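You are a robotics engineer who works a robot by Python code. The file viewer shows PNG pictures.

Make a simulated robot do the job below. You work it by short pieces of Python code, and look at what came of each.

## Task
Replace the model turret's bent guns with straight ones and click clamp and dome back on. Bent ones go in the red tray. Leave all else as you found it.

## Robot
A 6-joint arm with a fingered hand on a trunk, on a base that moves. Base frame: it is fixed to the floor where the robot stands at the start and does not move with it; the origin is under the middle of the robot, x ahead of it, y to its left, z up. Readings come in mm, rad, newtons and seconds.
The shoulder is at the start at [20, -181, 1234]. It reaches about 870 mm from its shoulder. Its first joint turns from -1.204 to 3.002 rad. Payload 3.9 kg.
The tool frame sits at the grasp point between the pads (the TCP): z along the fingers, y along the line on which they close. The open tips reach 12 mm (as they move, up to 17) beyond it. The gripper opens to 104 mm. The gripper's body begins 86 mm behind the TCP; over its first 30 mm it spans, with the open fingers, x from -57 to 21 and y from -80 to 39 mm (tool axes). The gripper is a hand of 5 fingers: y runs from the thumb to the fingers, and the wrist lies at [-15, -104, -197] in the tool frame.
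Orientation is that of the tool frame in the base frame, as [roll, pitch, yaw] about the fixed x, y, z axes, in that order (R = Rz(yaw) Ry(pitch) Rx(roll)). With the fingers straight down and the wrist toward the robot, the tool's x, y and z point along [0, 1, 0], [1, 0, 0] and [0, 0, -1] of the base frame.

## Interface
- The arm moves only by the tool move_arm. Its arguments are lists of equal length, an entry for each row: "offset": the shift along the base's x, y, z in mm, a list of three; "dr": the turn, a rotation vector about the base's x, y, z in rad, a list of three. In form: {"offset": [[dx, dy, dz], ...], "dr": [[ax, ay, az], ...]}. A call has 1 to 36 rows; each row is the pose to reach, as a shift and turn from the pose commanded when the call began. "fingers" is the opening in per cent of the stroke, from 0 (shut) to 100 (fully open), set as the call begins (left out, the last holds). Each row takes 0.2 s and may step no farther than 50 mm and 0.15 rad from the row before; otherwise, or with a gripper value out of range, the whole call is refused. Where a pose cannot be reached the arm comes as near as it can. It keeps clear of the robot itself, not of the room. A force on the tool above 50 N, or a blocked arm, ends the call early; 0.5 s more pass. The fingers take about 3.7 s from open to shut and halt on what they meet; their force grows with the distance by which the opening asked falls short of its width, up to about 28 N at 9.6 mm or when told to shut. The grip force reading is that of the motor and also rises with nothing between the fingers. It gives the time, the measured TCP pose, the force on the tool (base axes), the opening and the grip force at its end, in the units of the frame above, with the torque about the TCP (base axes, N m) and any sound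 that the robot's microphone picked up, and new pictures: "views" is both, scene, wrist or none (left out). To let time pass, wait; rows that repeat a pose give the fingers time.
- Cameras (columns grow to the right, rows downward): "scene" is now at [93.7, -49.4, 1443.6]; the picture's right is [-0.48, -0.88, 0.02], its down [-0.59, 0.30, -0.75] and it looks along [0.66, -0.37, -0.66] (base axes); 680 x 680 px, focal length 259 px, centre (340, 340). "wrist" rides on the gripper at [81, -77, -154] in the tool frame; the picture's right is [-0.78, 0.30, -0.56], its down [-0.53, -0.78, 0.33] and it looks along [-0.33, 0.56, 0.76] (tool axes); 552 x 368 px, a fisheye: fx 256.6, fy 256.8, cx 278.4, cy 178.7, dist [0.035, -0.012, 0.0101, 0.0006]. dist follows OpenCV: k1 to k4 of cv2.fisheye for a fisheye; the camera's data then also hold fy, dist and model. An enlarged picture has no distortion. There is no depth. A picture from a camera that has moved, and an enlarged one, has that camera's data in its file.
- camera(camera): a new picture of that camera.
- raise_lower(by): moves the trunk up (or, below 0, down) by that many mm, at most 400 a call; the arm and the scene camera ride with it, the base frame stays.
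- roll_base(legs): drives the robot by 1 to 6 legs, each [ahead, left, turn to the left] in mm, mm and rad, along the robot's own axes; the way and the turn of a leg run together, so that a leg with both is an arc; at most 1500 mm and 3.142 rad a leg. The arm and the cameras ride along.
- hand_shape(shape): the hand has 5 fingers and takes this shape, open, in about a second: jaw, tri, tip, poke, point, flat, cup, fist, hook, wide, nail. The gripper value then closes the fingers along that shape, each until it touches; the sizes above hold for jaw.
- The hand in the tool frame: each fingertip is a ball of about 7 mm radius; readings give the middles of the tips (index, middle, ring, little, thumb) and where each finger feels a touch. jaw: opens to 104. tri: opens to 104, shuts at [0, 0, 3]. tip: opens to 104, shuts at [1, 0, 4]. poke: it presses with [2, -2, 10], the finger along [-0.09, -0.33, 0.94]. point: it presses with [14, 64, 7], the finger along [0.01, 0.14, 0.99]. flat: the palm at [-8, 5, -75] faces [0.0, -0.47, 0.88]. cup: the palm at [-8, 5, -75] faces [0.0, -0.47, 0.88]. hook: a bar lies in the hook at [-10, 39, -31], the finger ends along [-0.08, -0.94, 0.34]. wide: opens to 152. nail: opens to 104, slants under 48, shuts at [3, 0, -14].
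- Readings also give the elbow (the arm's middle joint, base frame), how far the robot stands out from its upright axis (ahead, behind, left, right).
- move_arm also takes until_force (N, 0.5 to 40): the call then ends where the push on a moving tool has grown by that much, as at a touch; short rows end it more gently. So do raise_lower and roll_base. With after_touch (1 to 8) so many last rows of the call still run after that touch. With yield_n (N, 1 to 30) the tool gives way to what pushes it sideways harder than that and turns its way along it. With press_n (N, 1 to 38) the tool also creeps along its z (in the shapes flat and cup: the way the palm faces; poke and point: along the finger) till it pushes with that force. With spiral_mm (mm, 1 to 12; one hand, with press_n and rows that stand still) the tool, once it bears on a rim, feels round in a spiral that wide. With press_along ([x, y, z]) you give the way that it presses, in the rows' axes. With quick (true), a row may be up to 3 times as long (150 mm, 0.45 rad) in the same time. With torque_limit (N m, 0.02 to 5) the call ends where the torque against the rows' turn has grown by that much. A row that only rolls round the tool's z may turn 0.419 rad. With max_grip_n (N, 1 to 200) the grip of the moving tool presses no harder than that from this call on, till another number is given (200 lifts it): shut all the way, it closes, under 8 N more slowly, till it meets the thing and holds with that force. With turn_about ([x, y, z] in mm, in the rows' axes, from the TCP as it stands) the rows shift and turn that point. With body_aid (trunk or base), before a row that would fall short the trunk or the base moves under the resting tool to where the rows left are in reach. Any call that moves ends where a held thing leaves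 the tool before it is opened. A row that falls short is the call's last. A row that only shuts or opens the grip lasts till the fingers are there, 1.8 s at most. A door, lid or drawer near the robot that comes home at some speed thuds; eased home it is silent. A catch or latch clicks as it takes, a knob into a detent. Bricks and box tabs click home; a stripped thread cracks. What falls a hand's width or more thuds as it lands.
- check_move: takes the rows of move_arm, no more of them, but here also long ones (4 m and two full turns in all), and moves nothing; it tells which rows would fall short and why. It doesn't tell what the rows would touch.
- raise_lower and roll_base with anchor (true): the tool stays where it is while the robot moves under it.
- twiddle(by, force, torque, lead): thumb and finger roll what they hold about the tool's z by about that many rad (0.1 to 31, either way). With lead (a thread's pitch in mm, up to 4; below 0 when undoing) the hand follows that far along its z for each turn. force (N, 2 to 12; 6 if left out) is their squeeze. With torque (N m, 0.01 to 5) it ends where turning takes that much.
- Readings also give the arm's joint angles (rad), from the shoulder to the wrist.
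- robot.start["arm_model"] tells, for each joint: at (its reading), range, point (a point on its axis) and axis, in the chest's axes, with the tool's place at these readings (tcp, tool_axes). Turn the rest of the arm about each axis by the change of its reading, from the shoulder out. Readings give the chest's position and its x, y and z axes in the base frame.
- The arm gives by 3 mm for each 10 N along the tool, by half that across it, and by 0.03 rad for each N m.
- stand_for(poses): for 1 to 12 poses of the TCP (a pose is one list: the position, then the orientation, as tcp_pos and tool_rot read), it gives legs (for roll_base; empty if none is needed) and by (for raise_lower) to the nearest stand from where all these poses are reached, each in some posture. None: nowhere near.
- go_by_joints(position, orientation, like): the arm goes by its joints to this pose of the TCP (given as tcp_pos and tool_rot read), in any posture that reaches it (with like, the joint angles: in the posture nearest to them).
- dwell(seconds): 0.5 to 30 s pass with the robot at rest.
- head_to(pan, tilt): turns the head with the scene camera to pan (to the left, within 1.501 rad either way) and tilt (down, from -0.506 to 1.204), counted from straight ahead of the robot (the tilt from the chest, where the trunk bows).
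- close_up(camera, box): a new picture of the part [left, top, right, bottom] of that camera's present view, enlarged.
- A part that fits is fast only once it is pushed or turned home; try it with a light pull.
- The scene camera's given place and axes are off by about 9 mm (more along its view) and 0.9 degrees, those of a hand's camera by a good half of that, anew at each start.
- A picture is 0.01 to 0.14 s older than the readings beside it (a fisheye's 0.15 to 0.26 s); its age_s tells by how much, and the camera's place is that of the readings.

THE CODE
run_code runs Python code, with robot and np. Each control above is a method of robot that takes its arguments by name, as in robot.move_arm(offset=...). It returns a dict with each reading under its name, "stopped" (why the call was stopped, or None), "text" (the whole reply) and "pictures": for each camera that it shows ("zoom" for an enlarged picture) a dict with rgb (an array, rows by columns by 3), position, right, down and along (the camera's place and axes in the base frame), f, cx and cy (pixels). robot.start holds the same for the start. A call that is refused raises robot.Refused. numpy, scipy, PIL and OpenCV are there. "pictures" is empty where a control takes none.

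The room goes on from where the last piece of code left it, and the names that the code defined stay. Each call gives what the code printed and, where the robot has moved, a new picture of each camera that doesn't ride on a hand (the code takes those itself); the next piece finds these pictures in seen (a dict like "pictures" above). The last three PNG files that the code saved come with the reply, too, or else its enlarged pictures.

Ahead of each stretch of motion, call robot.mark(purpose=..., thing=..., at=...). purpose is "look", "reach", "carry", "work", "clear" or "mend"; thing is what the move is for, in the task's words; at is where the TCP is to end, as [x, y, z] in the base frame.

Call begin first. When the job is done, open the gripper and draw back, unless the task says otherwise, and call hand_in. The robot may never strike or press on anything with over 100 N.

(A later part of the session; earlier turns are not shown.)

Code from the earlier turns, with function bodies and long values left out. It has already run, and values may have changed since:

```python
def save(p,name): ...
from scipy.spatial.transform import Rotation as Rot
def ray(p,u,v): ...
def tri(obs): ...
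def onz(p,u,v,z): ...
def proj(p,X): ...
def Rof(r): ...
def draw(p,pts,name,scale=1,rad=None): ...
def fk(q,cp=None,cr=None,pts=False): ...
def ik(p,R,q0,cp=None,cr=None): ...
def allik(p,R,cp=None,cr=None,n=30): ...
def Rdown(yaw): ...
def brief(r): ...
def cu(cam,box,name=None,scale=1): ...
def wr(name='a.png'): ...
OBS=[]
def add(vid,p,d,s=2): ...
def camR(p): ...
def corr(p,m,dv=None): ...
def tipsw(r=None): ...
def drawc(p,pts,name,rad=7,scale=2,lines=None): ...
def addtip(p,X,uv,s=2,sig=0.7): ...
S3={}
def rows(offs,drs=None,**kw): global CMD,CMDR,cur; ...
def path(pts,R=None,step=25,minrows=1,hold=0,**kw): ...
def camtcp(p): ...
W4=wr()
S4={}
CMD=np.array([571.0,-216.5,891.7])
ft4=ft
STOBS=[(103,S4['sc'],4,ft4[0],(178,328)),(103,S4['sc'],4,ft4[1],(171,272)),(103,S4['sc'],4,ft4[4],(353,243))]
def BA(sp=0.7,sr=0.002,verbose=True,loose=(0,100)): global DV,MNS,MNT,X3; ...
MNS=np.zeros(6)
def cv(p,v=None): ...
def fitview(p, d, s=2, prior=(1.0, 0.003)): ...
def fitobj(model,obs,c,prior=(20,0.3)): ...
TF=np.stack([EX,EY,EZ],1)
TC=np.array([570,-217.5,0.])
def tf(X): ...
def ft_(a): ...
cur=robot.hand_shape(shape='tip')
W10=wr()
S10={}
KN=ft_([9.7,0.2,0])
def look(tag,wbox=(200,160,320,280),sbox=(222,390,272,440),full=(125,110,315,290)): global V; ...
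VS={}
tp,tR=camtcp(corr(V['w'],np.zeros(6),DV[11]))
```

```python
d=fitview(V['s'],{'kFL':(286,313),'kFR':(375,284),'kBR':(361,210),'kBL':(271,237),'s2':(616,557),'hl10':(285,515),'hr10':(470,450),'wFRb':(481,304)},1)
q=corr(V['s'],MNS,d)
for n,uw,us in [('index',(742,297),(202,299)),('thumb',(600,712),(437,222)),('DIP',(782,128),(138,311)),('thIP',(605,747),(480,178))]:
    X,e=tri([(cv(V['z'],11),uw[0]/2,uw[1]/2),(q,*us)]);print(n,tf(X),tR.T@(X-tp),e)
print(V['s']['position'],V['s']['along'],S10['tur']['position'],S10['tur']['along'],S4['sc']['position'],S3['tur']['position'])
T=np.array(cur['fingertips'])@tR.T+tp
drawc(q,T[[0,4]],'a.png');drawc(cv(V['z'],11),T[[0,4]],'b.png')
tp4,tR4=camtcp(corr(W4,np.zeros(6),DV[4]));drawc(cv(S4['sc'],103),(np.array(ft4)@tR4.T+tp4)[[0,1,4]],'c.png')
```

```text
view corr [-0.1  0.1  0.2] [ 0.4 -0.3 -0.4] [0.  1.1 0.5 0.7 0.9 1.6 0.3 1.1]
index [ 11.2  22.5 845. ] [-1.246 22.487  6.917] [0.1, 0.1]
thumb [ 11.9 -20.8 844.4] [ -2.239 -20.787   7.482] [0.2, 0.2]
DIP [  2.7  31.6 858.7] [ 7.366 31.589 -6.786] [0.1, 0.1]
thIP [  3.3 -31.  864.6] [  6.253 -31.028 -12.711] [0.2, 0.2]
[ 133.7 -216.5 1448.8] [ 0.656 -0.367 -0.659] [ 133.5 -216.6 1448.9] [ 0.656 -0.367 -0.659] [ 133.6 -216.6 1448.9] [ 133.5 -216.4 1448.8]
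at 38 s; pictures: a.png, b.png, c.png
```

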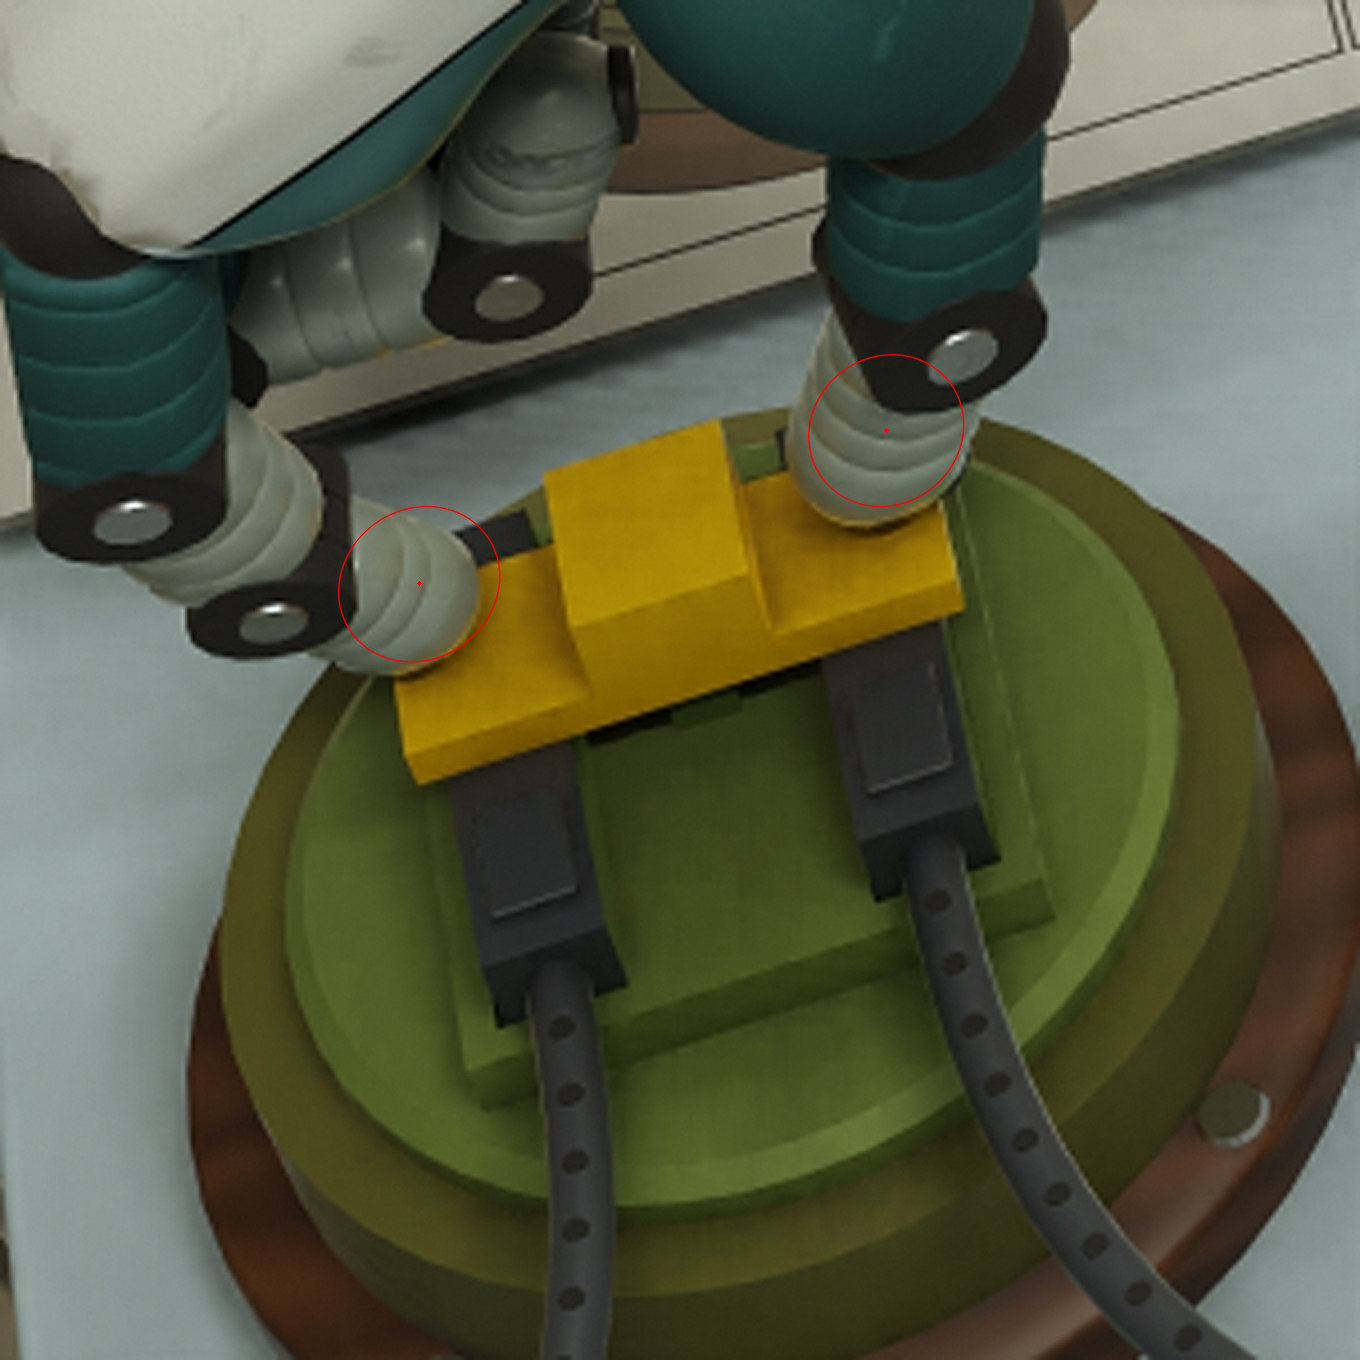

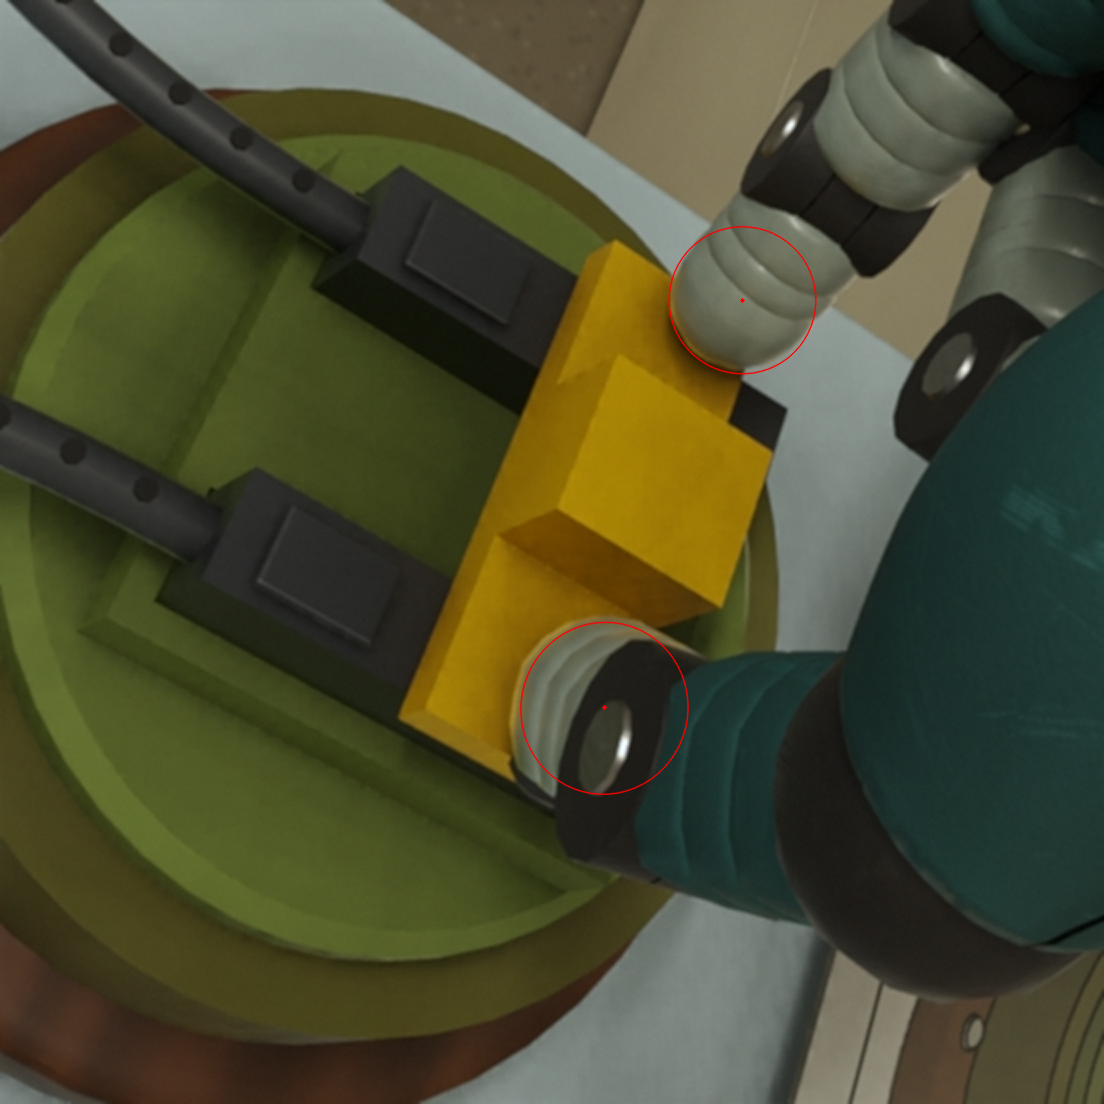

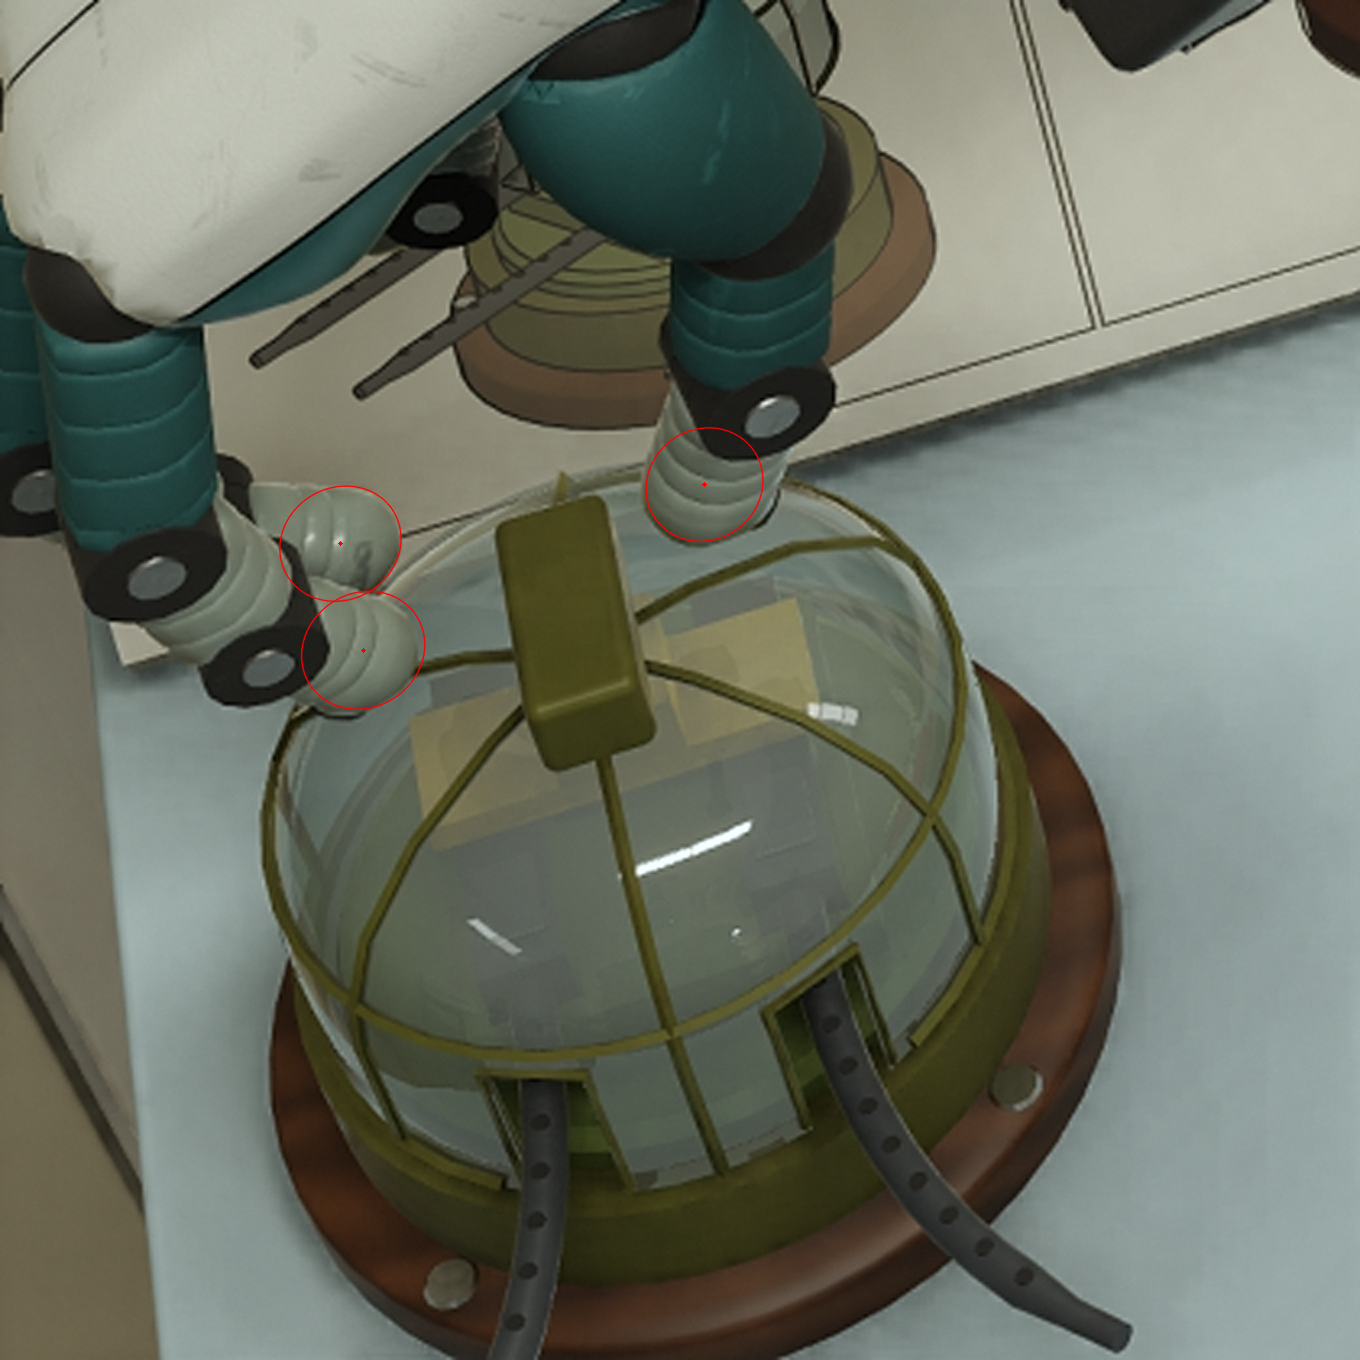

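```python
OBS[:]=[((o[0]+'2',)+o[1:] if o[0] in('tipL','tipR','holeL','holeR') and o[1] in (7,10,11,109) else o) for o in OBS]
add(109,V['s'],{'kFL':(286,313),'kFR':(375,284),'kBR':(361,210),'kBL':(271,237),'s2':(616,557),'hl10':(281,513),'hr10':(469,450),'wFRb':(481,304)},1)
ft=cur['fingertips']
STOBS+=[(109,V['s'],11,[0,21.1,3.8],(202,299)),(109,V['s'],11,[0,-22,3.3],(437,222))]
addtip(V['z'],[0,21.1,3.8],(742,297),sig=0.5);addtip(V['z'],[0,-22,3.3],(600,712),sig=0.7)
# the scene camera has not moved since the trunk was lowered: one pose for all these views
OBS[:]=[((o[0],103)+o[2:] if o[1]==109 else o) for o in OBS];STOBS[:]=[(103,)+s[1:] for s in STOBS]
BA(verbose=False)
for k in X3:
    if k[0] in 'kwLRpqstg' or k[:2] in('hl','hr','hB','hF'): print(k,tf(X3[k]))
tp,tR=camtcp(corr(V['w'],np.zeros(6),DV[11]));print(tp,CMD)
for n,uw,us in [('index',(742,297),(202,299)),('thumb',(600,712),(437,222)),('DIP',(782,128),(138,311)),('thIP',(605,747),(480,178))]:
    X,e=tri([(cv(V['z'],11),uw[0]/2,uw[1]/2),(cv(V['s'],103),*us)]);print(n,tf(X),tR.T@(X-tp),e)
```

```text
mount [ 0.597  6.772 -7.692] [-3.069  8.299  1.746] scene [ 7.631  6.142 24.735] [-9.087 17.813 -8.263] rms 0.666246028122002 tips [0.6 0.5 1.8 1.8 0.4 0.6 0.6 0.4 1.4 0.7 0.5 0.5 0.3]
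 view 0 [0.5 1.  0.6] [ 0.2 -0.8 -0.5]
 view 1 [ 0.1  0.  -0.7] [-0.8 -0.4 -0.4]
 view 2 [-0.4 -0.5 -0.1] [-1.   0.7 -1.7]
 view 3 [ 0.3 -0.5  0.2] [ 0.  -0.6 -1. ]
 view 4 [-0.9  0.8  0.6] [1.  1.  0.9]
 view 7 [ 0.6 -0.1  0.4] [ 0.7 -0.9  0.6]
 view 9 [ 0.  -0.4 -0.2] [-0.9  0.6  1.3]
 view 10 [0.1 0.4 0.4] [ 0.7  0.2 -0.6]
 view 11 [-0.1  0.3 -0.5] [-0.3 -0.3  0.6]
 view 100 [-0.4  0.4  0.4] [ 0.3  0.5 -1.7]
 view 101 [ 0.2 -0.1 -0.1] [-0.1  0.4  0.2]
 view 103 [-0.1 -0.  -0.1] [-0.3 -0.1  0.1]
LBL [ 25.8  22.  833. ]
LFL [-22.2  21.5 833.1]
LFR [-22.   10.7 832.5]
RBL [ 25.5 -12.5 833.3]
RBR [ 25.1 -23.4 834.1]
RFL [-22.4 -12.2 833.1]
RFR [-22.1 -23.  832.6]
g1BL [  21.8 -159.4  804.4]
g1BR [  22.1 -170.4  804.1]
g1FL [ -26.1 -159.   804.5]
g1FR [ -26.  -169.9  804.1]
g1h [ -97.3 -164.   801.2]
g1tip [-111.3 -164.   798.3]
g2BL [  21.5 -199.4  804.5]
g2BR [  21.5 -210.3  804.6]
g2FL [ -26.3 -199.   804.3]
g2FR [ -26.1 -209.9  803.9]
g2h [ -97.6 -203.9  801.3]
g2tip [-111.7 -203.9  798.4]
hBL [ 16.    6.3 872.7]
hBR [ 16.7  -5.9 870.7]
hFL [-15.8   5.8 873.9]
hFR [-14.2  -5.5 870.9]
hl10 [-29.5  15.9 830.6]
hl9 [-36.5  16.1 830.6]
hr10 [-29.7 -17.8 830.8]
hr9 [-36.6 -18.  830.6]
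kBL [ 16.9   7.2 849.3]
kBR [ 16.4  -9.  849.7]
kFL [ -1.4   7.  849.8]
kFR [ -1.4  -8.9 849.6]
kFRb [ -1.2  -8.7 838.6]
pFR [-25.9 -26.7 823.6]
pFRb [-26.  -26.7 816.3]
qLFR [-22.6  10.5 823.6]
qRFR [-22.8 -23.5 823.5]
s1 [-36.9  36.2 791.8]
s2 [-37.2 -37.3 791.9]
tipL [-100.2   42.9  834.1]
tipL2 [-100.6   40.2  835.7]
tipR [-100.7  -42.9  834.2]
tipR2 [-100.8  -43.1  834.1]
wBL [ 17.   24.2 838.2]
wBR [ 16.6 -25.9 838.7]
wFL [ -1.2  24.2 838.7]
wFR [ -1.  -25.6 838. ]
wFRb [ -1.5 -25.7 833.4]
[ 579.414 -218.339  851.471] [ 579.677 -218.197  852.1  ]
index [  9.7  21.1 847. ] [-0.121 21.099  4.405] [0.0, 0.0]
thumb [ 10.  -21.8 847.1] [ -0.674 -21.815   4.427] [0.1, 0.1]
DIP [  1.3  30.3 860.5] [ 8.274 30.197 -9.015] [0.1, 0.1]
thIP [  1.5 -31.8 867.2] [  7.846 -31.924 -15.739] [0.2, 0.2]
at 38 s; pictures: none, as the robot has not moved
```

```python
TC=TC+TF@np.array([-0.3,-0.75,0]);print(TC)
def mv(d,n=1,**kw): return path([CMD+TF@np.array(d,float)],step=50,minrows=n,**kw)
robot.mark(purpose='reach',thing='clamp',at=list(CMD+TF@[-2.1,-0.5,-1.1]))
mv([-2.1,-0.5,-1.1])
rows([[0,0,0]],fingers=0,max_grip_n=20)
look(12)
```

```text
[ 569.632 -218.219   -0.   ]
{'stopped': None, 'time': 38.4, 'tcp_pos': [576.8, -218.6, 851.1], 'tool_rot': [-3.141, 0.002, 3.046], 'wrist_force': [1.0, 0.4, 1.6], 'wrist_torque': [0.0, 0.0, 0.04], 'finger_gap': 28.9, 'grasp_force': 0.0}
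   fingertips: [[-0.2, 20.6, 4.3], [-9.2, -3.3, -47.6], [-24.6, -6.8, -54.4], [-36.6, -8.5, -61.8], [0.1, -22.3, 2.6]] | touch: [[3.1, 23.1, 12.1], -, -, -, [3.7, -25.3, 11.8]] | joint angles: [0.681, 0.044, 0.0, 1.094, -2.463, 1.658, 1.73] | joints allow a turn about the tool's z of: [0.873, -0.873]
   CMD [ 577.5 -218.5  851. ]
{'stopped': None, 'time': 40.4, 'tcp_pos': [577.3, -218.3, 851.5], 'tool_rot': [3.137, 0.001, 3.047], 'wrist_force': [-0.2, 2.1, 2.5], 'wrist_torque': [0.07, 0.02, 0.01], 'finger_gap': 5.9, 'grasp_force': 19.6}
   mean force: [0.53, 1.58, 3.22] | fingertips: [[0.8, 9.6, 4.8], [-8.2, -3.2, -53.2], [-25.5, -7.6, -62.1], [-36.3, -7.7, -66.7], [0.2, -15.6, 2.8]] | touch: [[1.6, 6.8, 6.2], -, -, -, [-0.3, -9.9, 2.9]] | joint angles: [0.682, 0.044, 0.0, 1.093, -2.457, 1.658, 1.731] | joints allow a turn about the tool's z of: [0.873, -0.873]
   CMD [ 577.5 -218.5  851. ]
camtcp [ 577.  -218.4  851.2] [3.139 0.001 3.045]
at 40 s; pictures: scene, a.png, b.png, c.png
```

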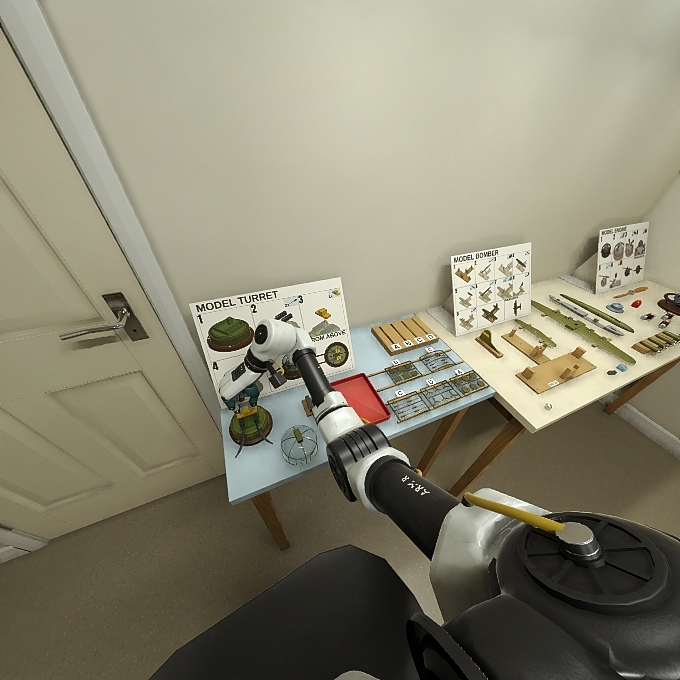

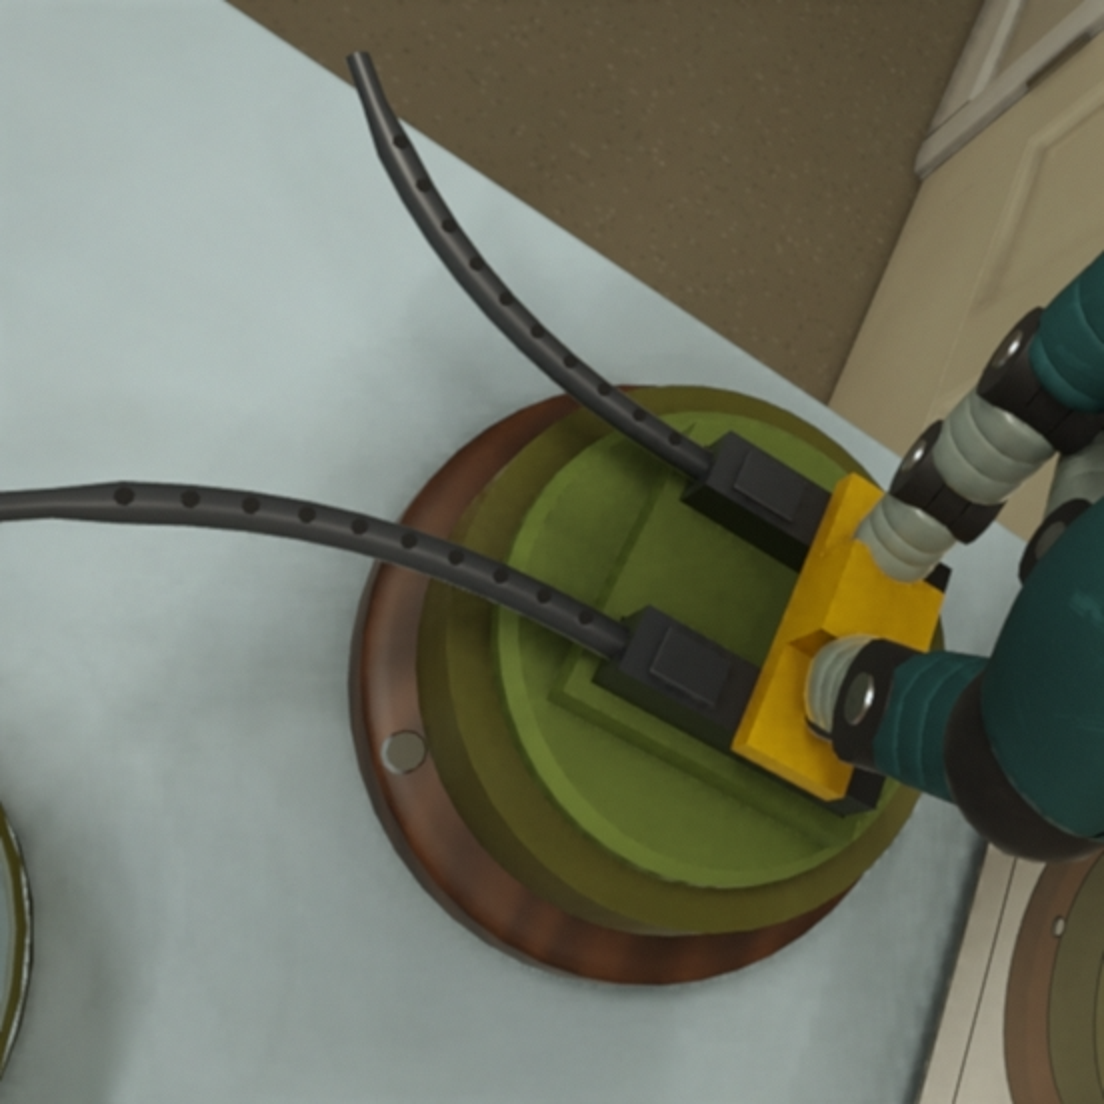

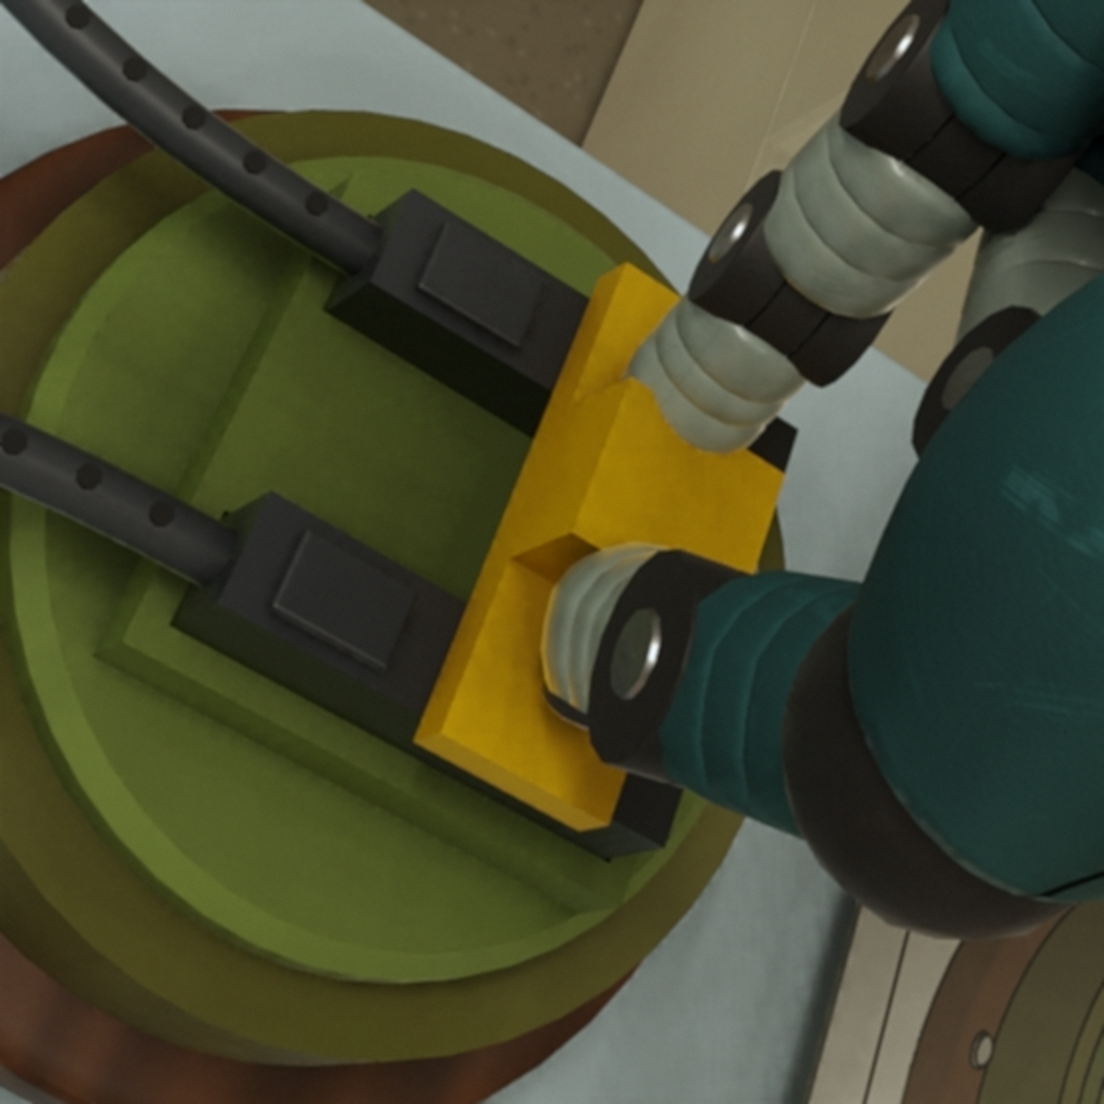

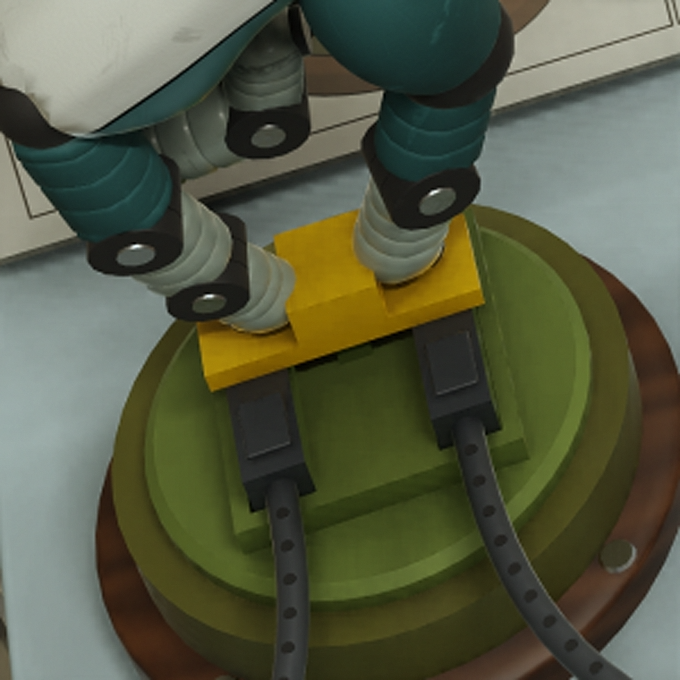

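```python
CLAMP_TCP=CMD.copy()
robot.mark(purpose='work',thing='clamp',at=list(CMD+[0,1,26]))
b=CMD+TF@[0,1.0,0]
path([b+[0,0,2],b+[0,0,12],b+[0,0,26]],step=[2,2,4],until_force=30)
look(13)
```

```text
{'stopped': None, 'time': 43.0, 'tcp_pos': [577.9, -217.1, 876.8], 'tool_rot': [3.141, 0.003, 3.046], 'wrist_force': [0.3, 0.0, 0.6], 'wrist_torque': [0.0, 0.0, 0.03], 'finger_gap': 5.5, 'grasp_force': 19.7}
   fingertips: [[0.8, 9.6, 4.8], [-8.3, -1.2, -58.9], [-25.6, -5.0, -64.8], [-37.4, -5.9, -71.1], [0.2, -15.6, 2.8]] | touch: [[1.7, 5.7, 4.9], -, -, -, [-0.8, -9.3, 3.1]] | joint angles: [0.702, 0.042, 0.0, 1.143, -2.461, 1.712, 1.775] | joints allow a turn about the tool's z of: [0.873, -1.047] | heard: pop
   CMD [ 577.6 -217.5  877. ]
camtcp [ 577.5 -217.4  876.5] [-3.14   0.001  3.044]
at 43 s; pictures: scene, a.png, b.png, c.png
```

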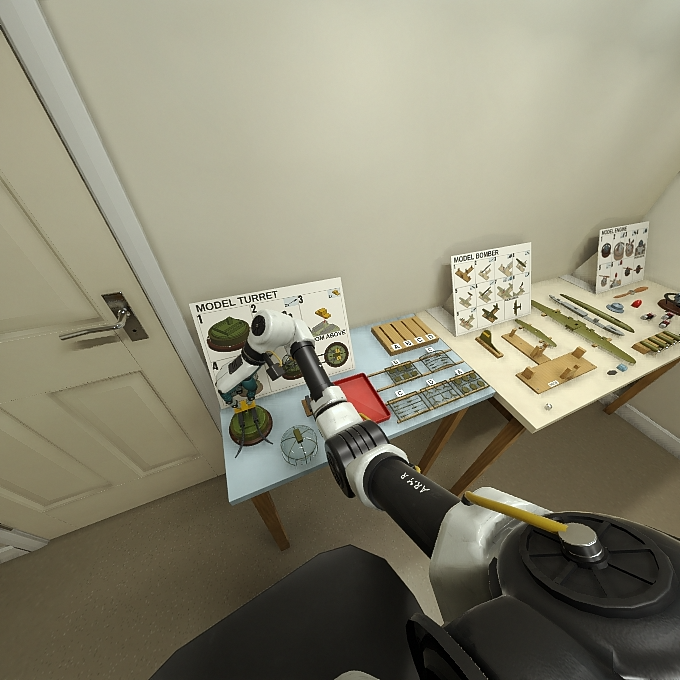

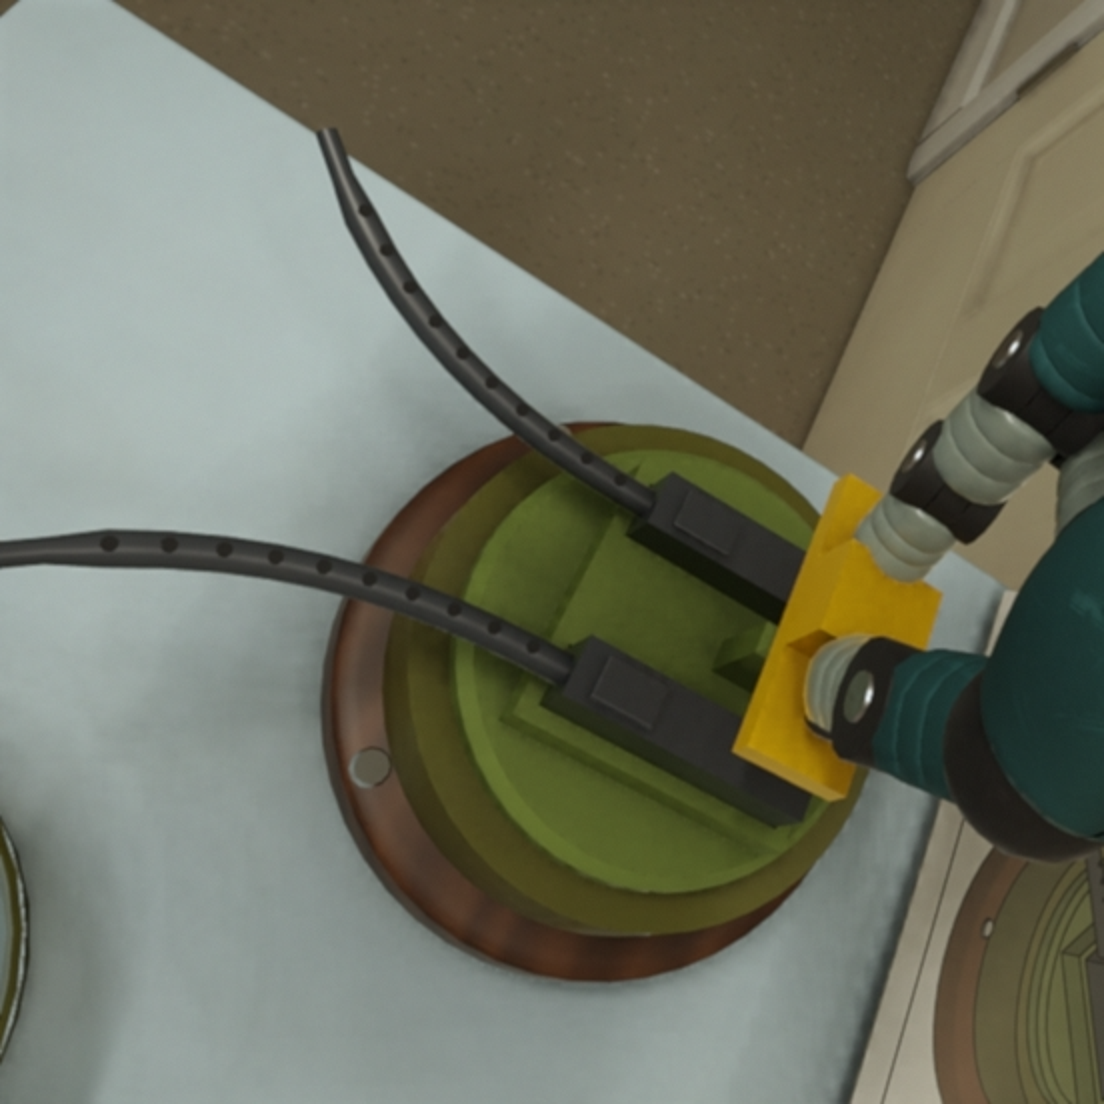

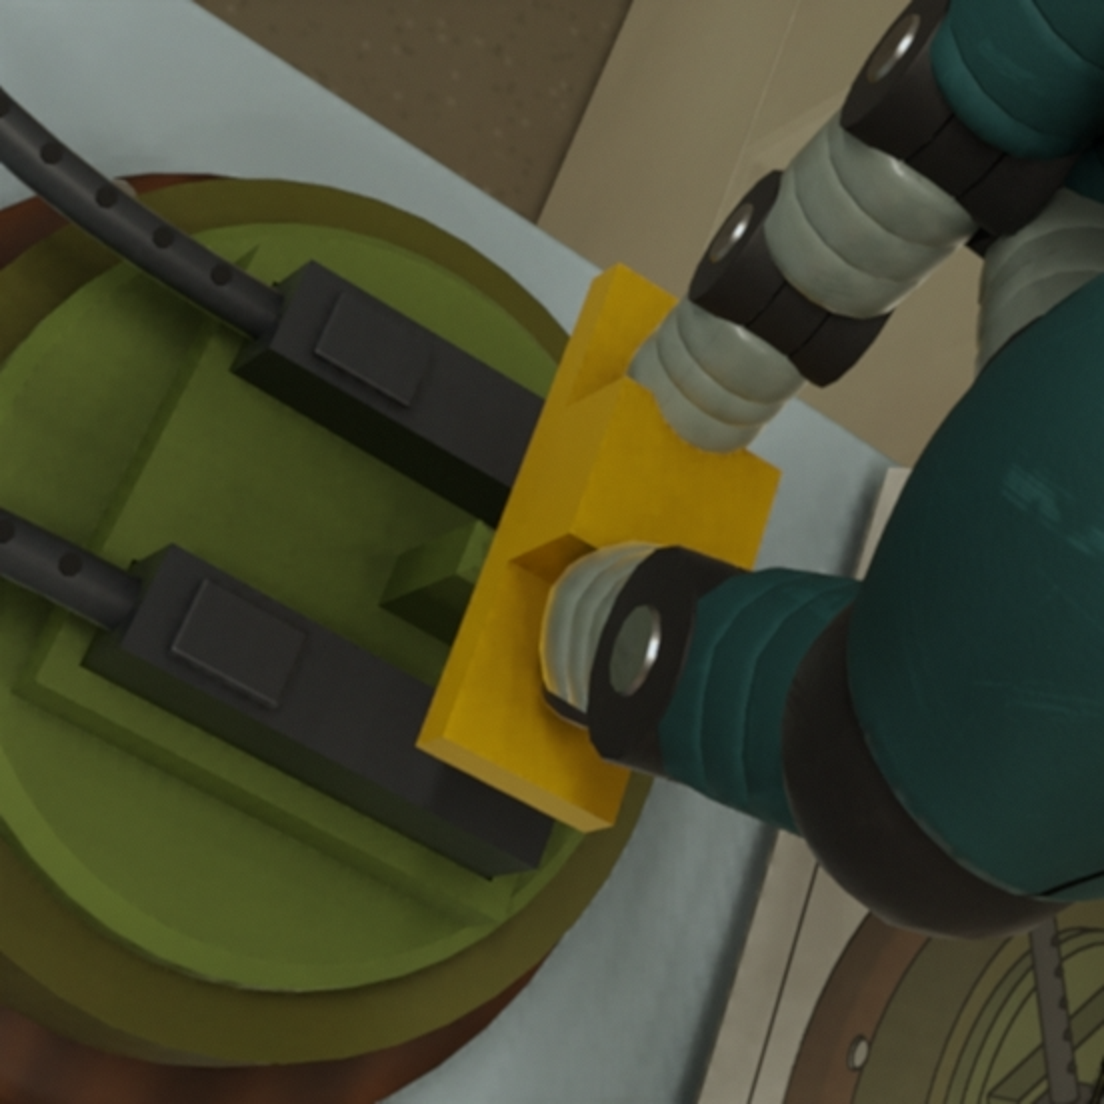

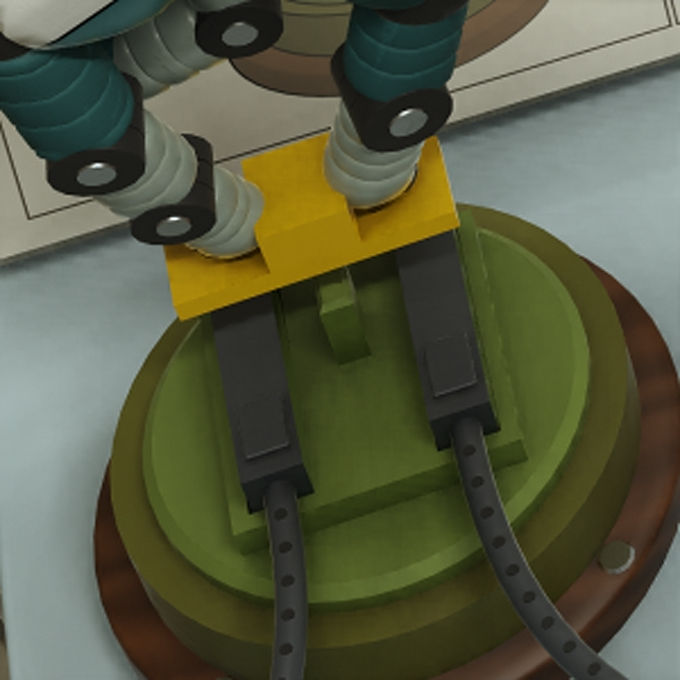

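```python
def touchdown(z,step=2.5,f=2.5):
    global CMD
    xy=CMD[:2].copy();path([[xy[0],xy[1],z]],step=step,until_force=f);CMD[:2]=xy
robot.mark(purpose='carry',thing='clamp',at=[548,-315,800])
path([[566,-265,876],[551,-308,856],[548,-315,832],[548,-315,810]],step=[20,22,14,11])
touchdown(796)
look(14,sbox=(262,385,322,445))
SP=cu('scene',[230,400,270,440],'a.png',2)
```

```text
{'stopped': None, 'time': 45.7, 'tcp_pos': [547.3, -313.9, 809.3], 'tool_rot': [3.141, 0.001, 3.046], 'wrist_force': [-0.3, 0.2, 0.5], 'wrist_torque': [0.03, -0.01, 0.03], 'finger_gap': 5.3, 'grasp_force': 19.8}
   fingertips: [[2.3, 9.6, 4.6], [-8.3, -1.2, -58.9], [-25.0, -3.9, -65.2], [-37.4, -5.9, -71.1], [1.2, -14.4, 3.1]] | touch: [[2.0, 5.5, 4.7], -, -, -, [1.0, -9.8, 3.4]] | joint angles: [0.562, 0.241, 0.0, 1.119, -2.288, 1.642, 1.613] | joints allow a turn about the tool's z of: [1.222, -1.222]
   CMD [ 548. -315.  810.]
{'stopped': "stopped in row 6: the force on the tool changed by as much as was asked; the commanded pose now lies on the row's line, as far along as the tool got", 'time': 47.5, 'tcp_pos': [548.5, -314.8, 798.8], 'tool_rot': [3.139, 0.001, 3.046], 'wrist_force': [0.6, 0.8, 0.6], 'wrist_torque': [0.0, -0.03, 0.0], 'finger_gap': 5.1, 'grasp_force': 19.5}
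   fingertips: [[2.3, 9.6, 4.6], [-8.3, -1.2, -58.9], [-25.0, -3.9, -65.2], [-37.4, -5.9, -71.1], [1.2, -14.4, 3.1]] | touch: [[2.1, 5.8, 5.1], -, -, -, [2.0, -9.6, 3.0]] | joint angles: [0.559, 0.237, 0.0, 1.086, -2.293, 1.618, 1.588] | joints allow a turn about the tool's z of: [1.222, -1.222] | stopped in row 6: the force on the tool changed by as much as was asked; the commanded pose now lies on the row's line, as far along as the tool got
   CMD [ 548.5 -314.8  798.8]
camtcp [ 546.3 -313.9  797.7] [ 3.141 -0.     3.044]
at 48 s; pictures: scene, b.png, c.png, a.png
```

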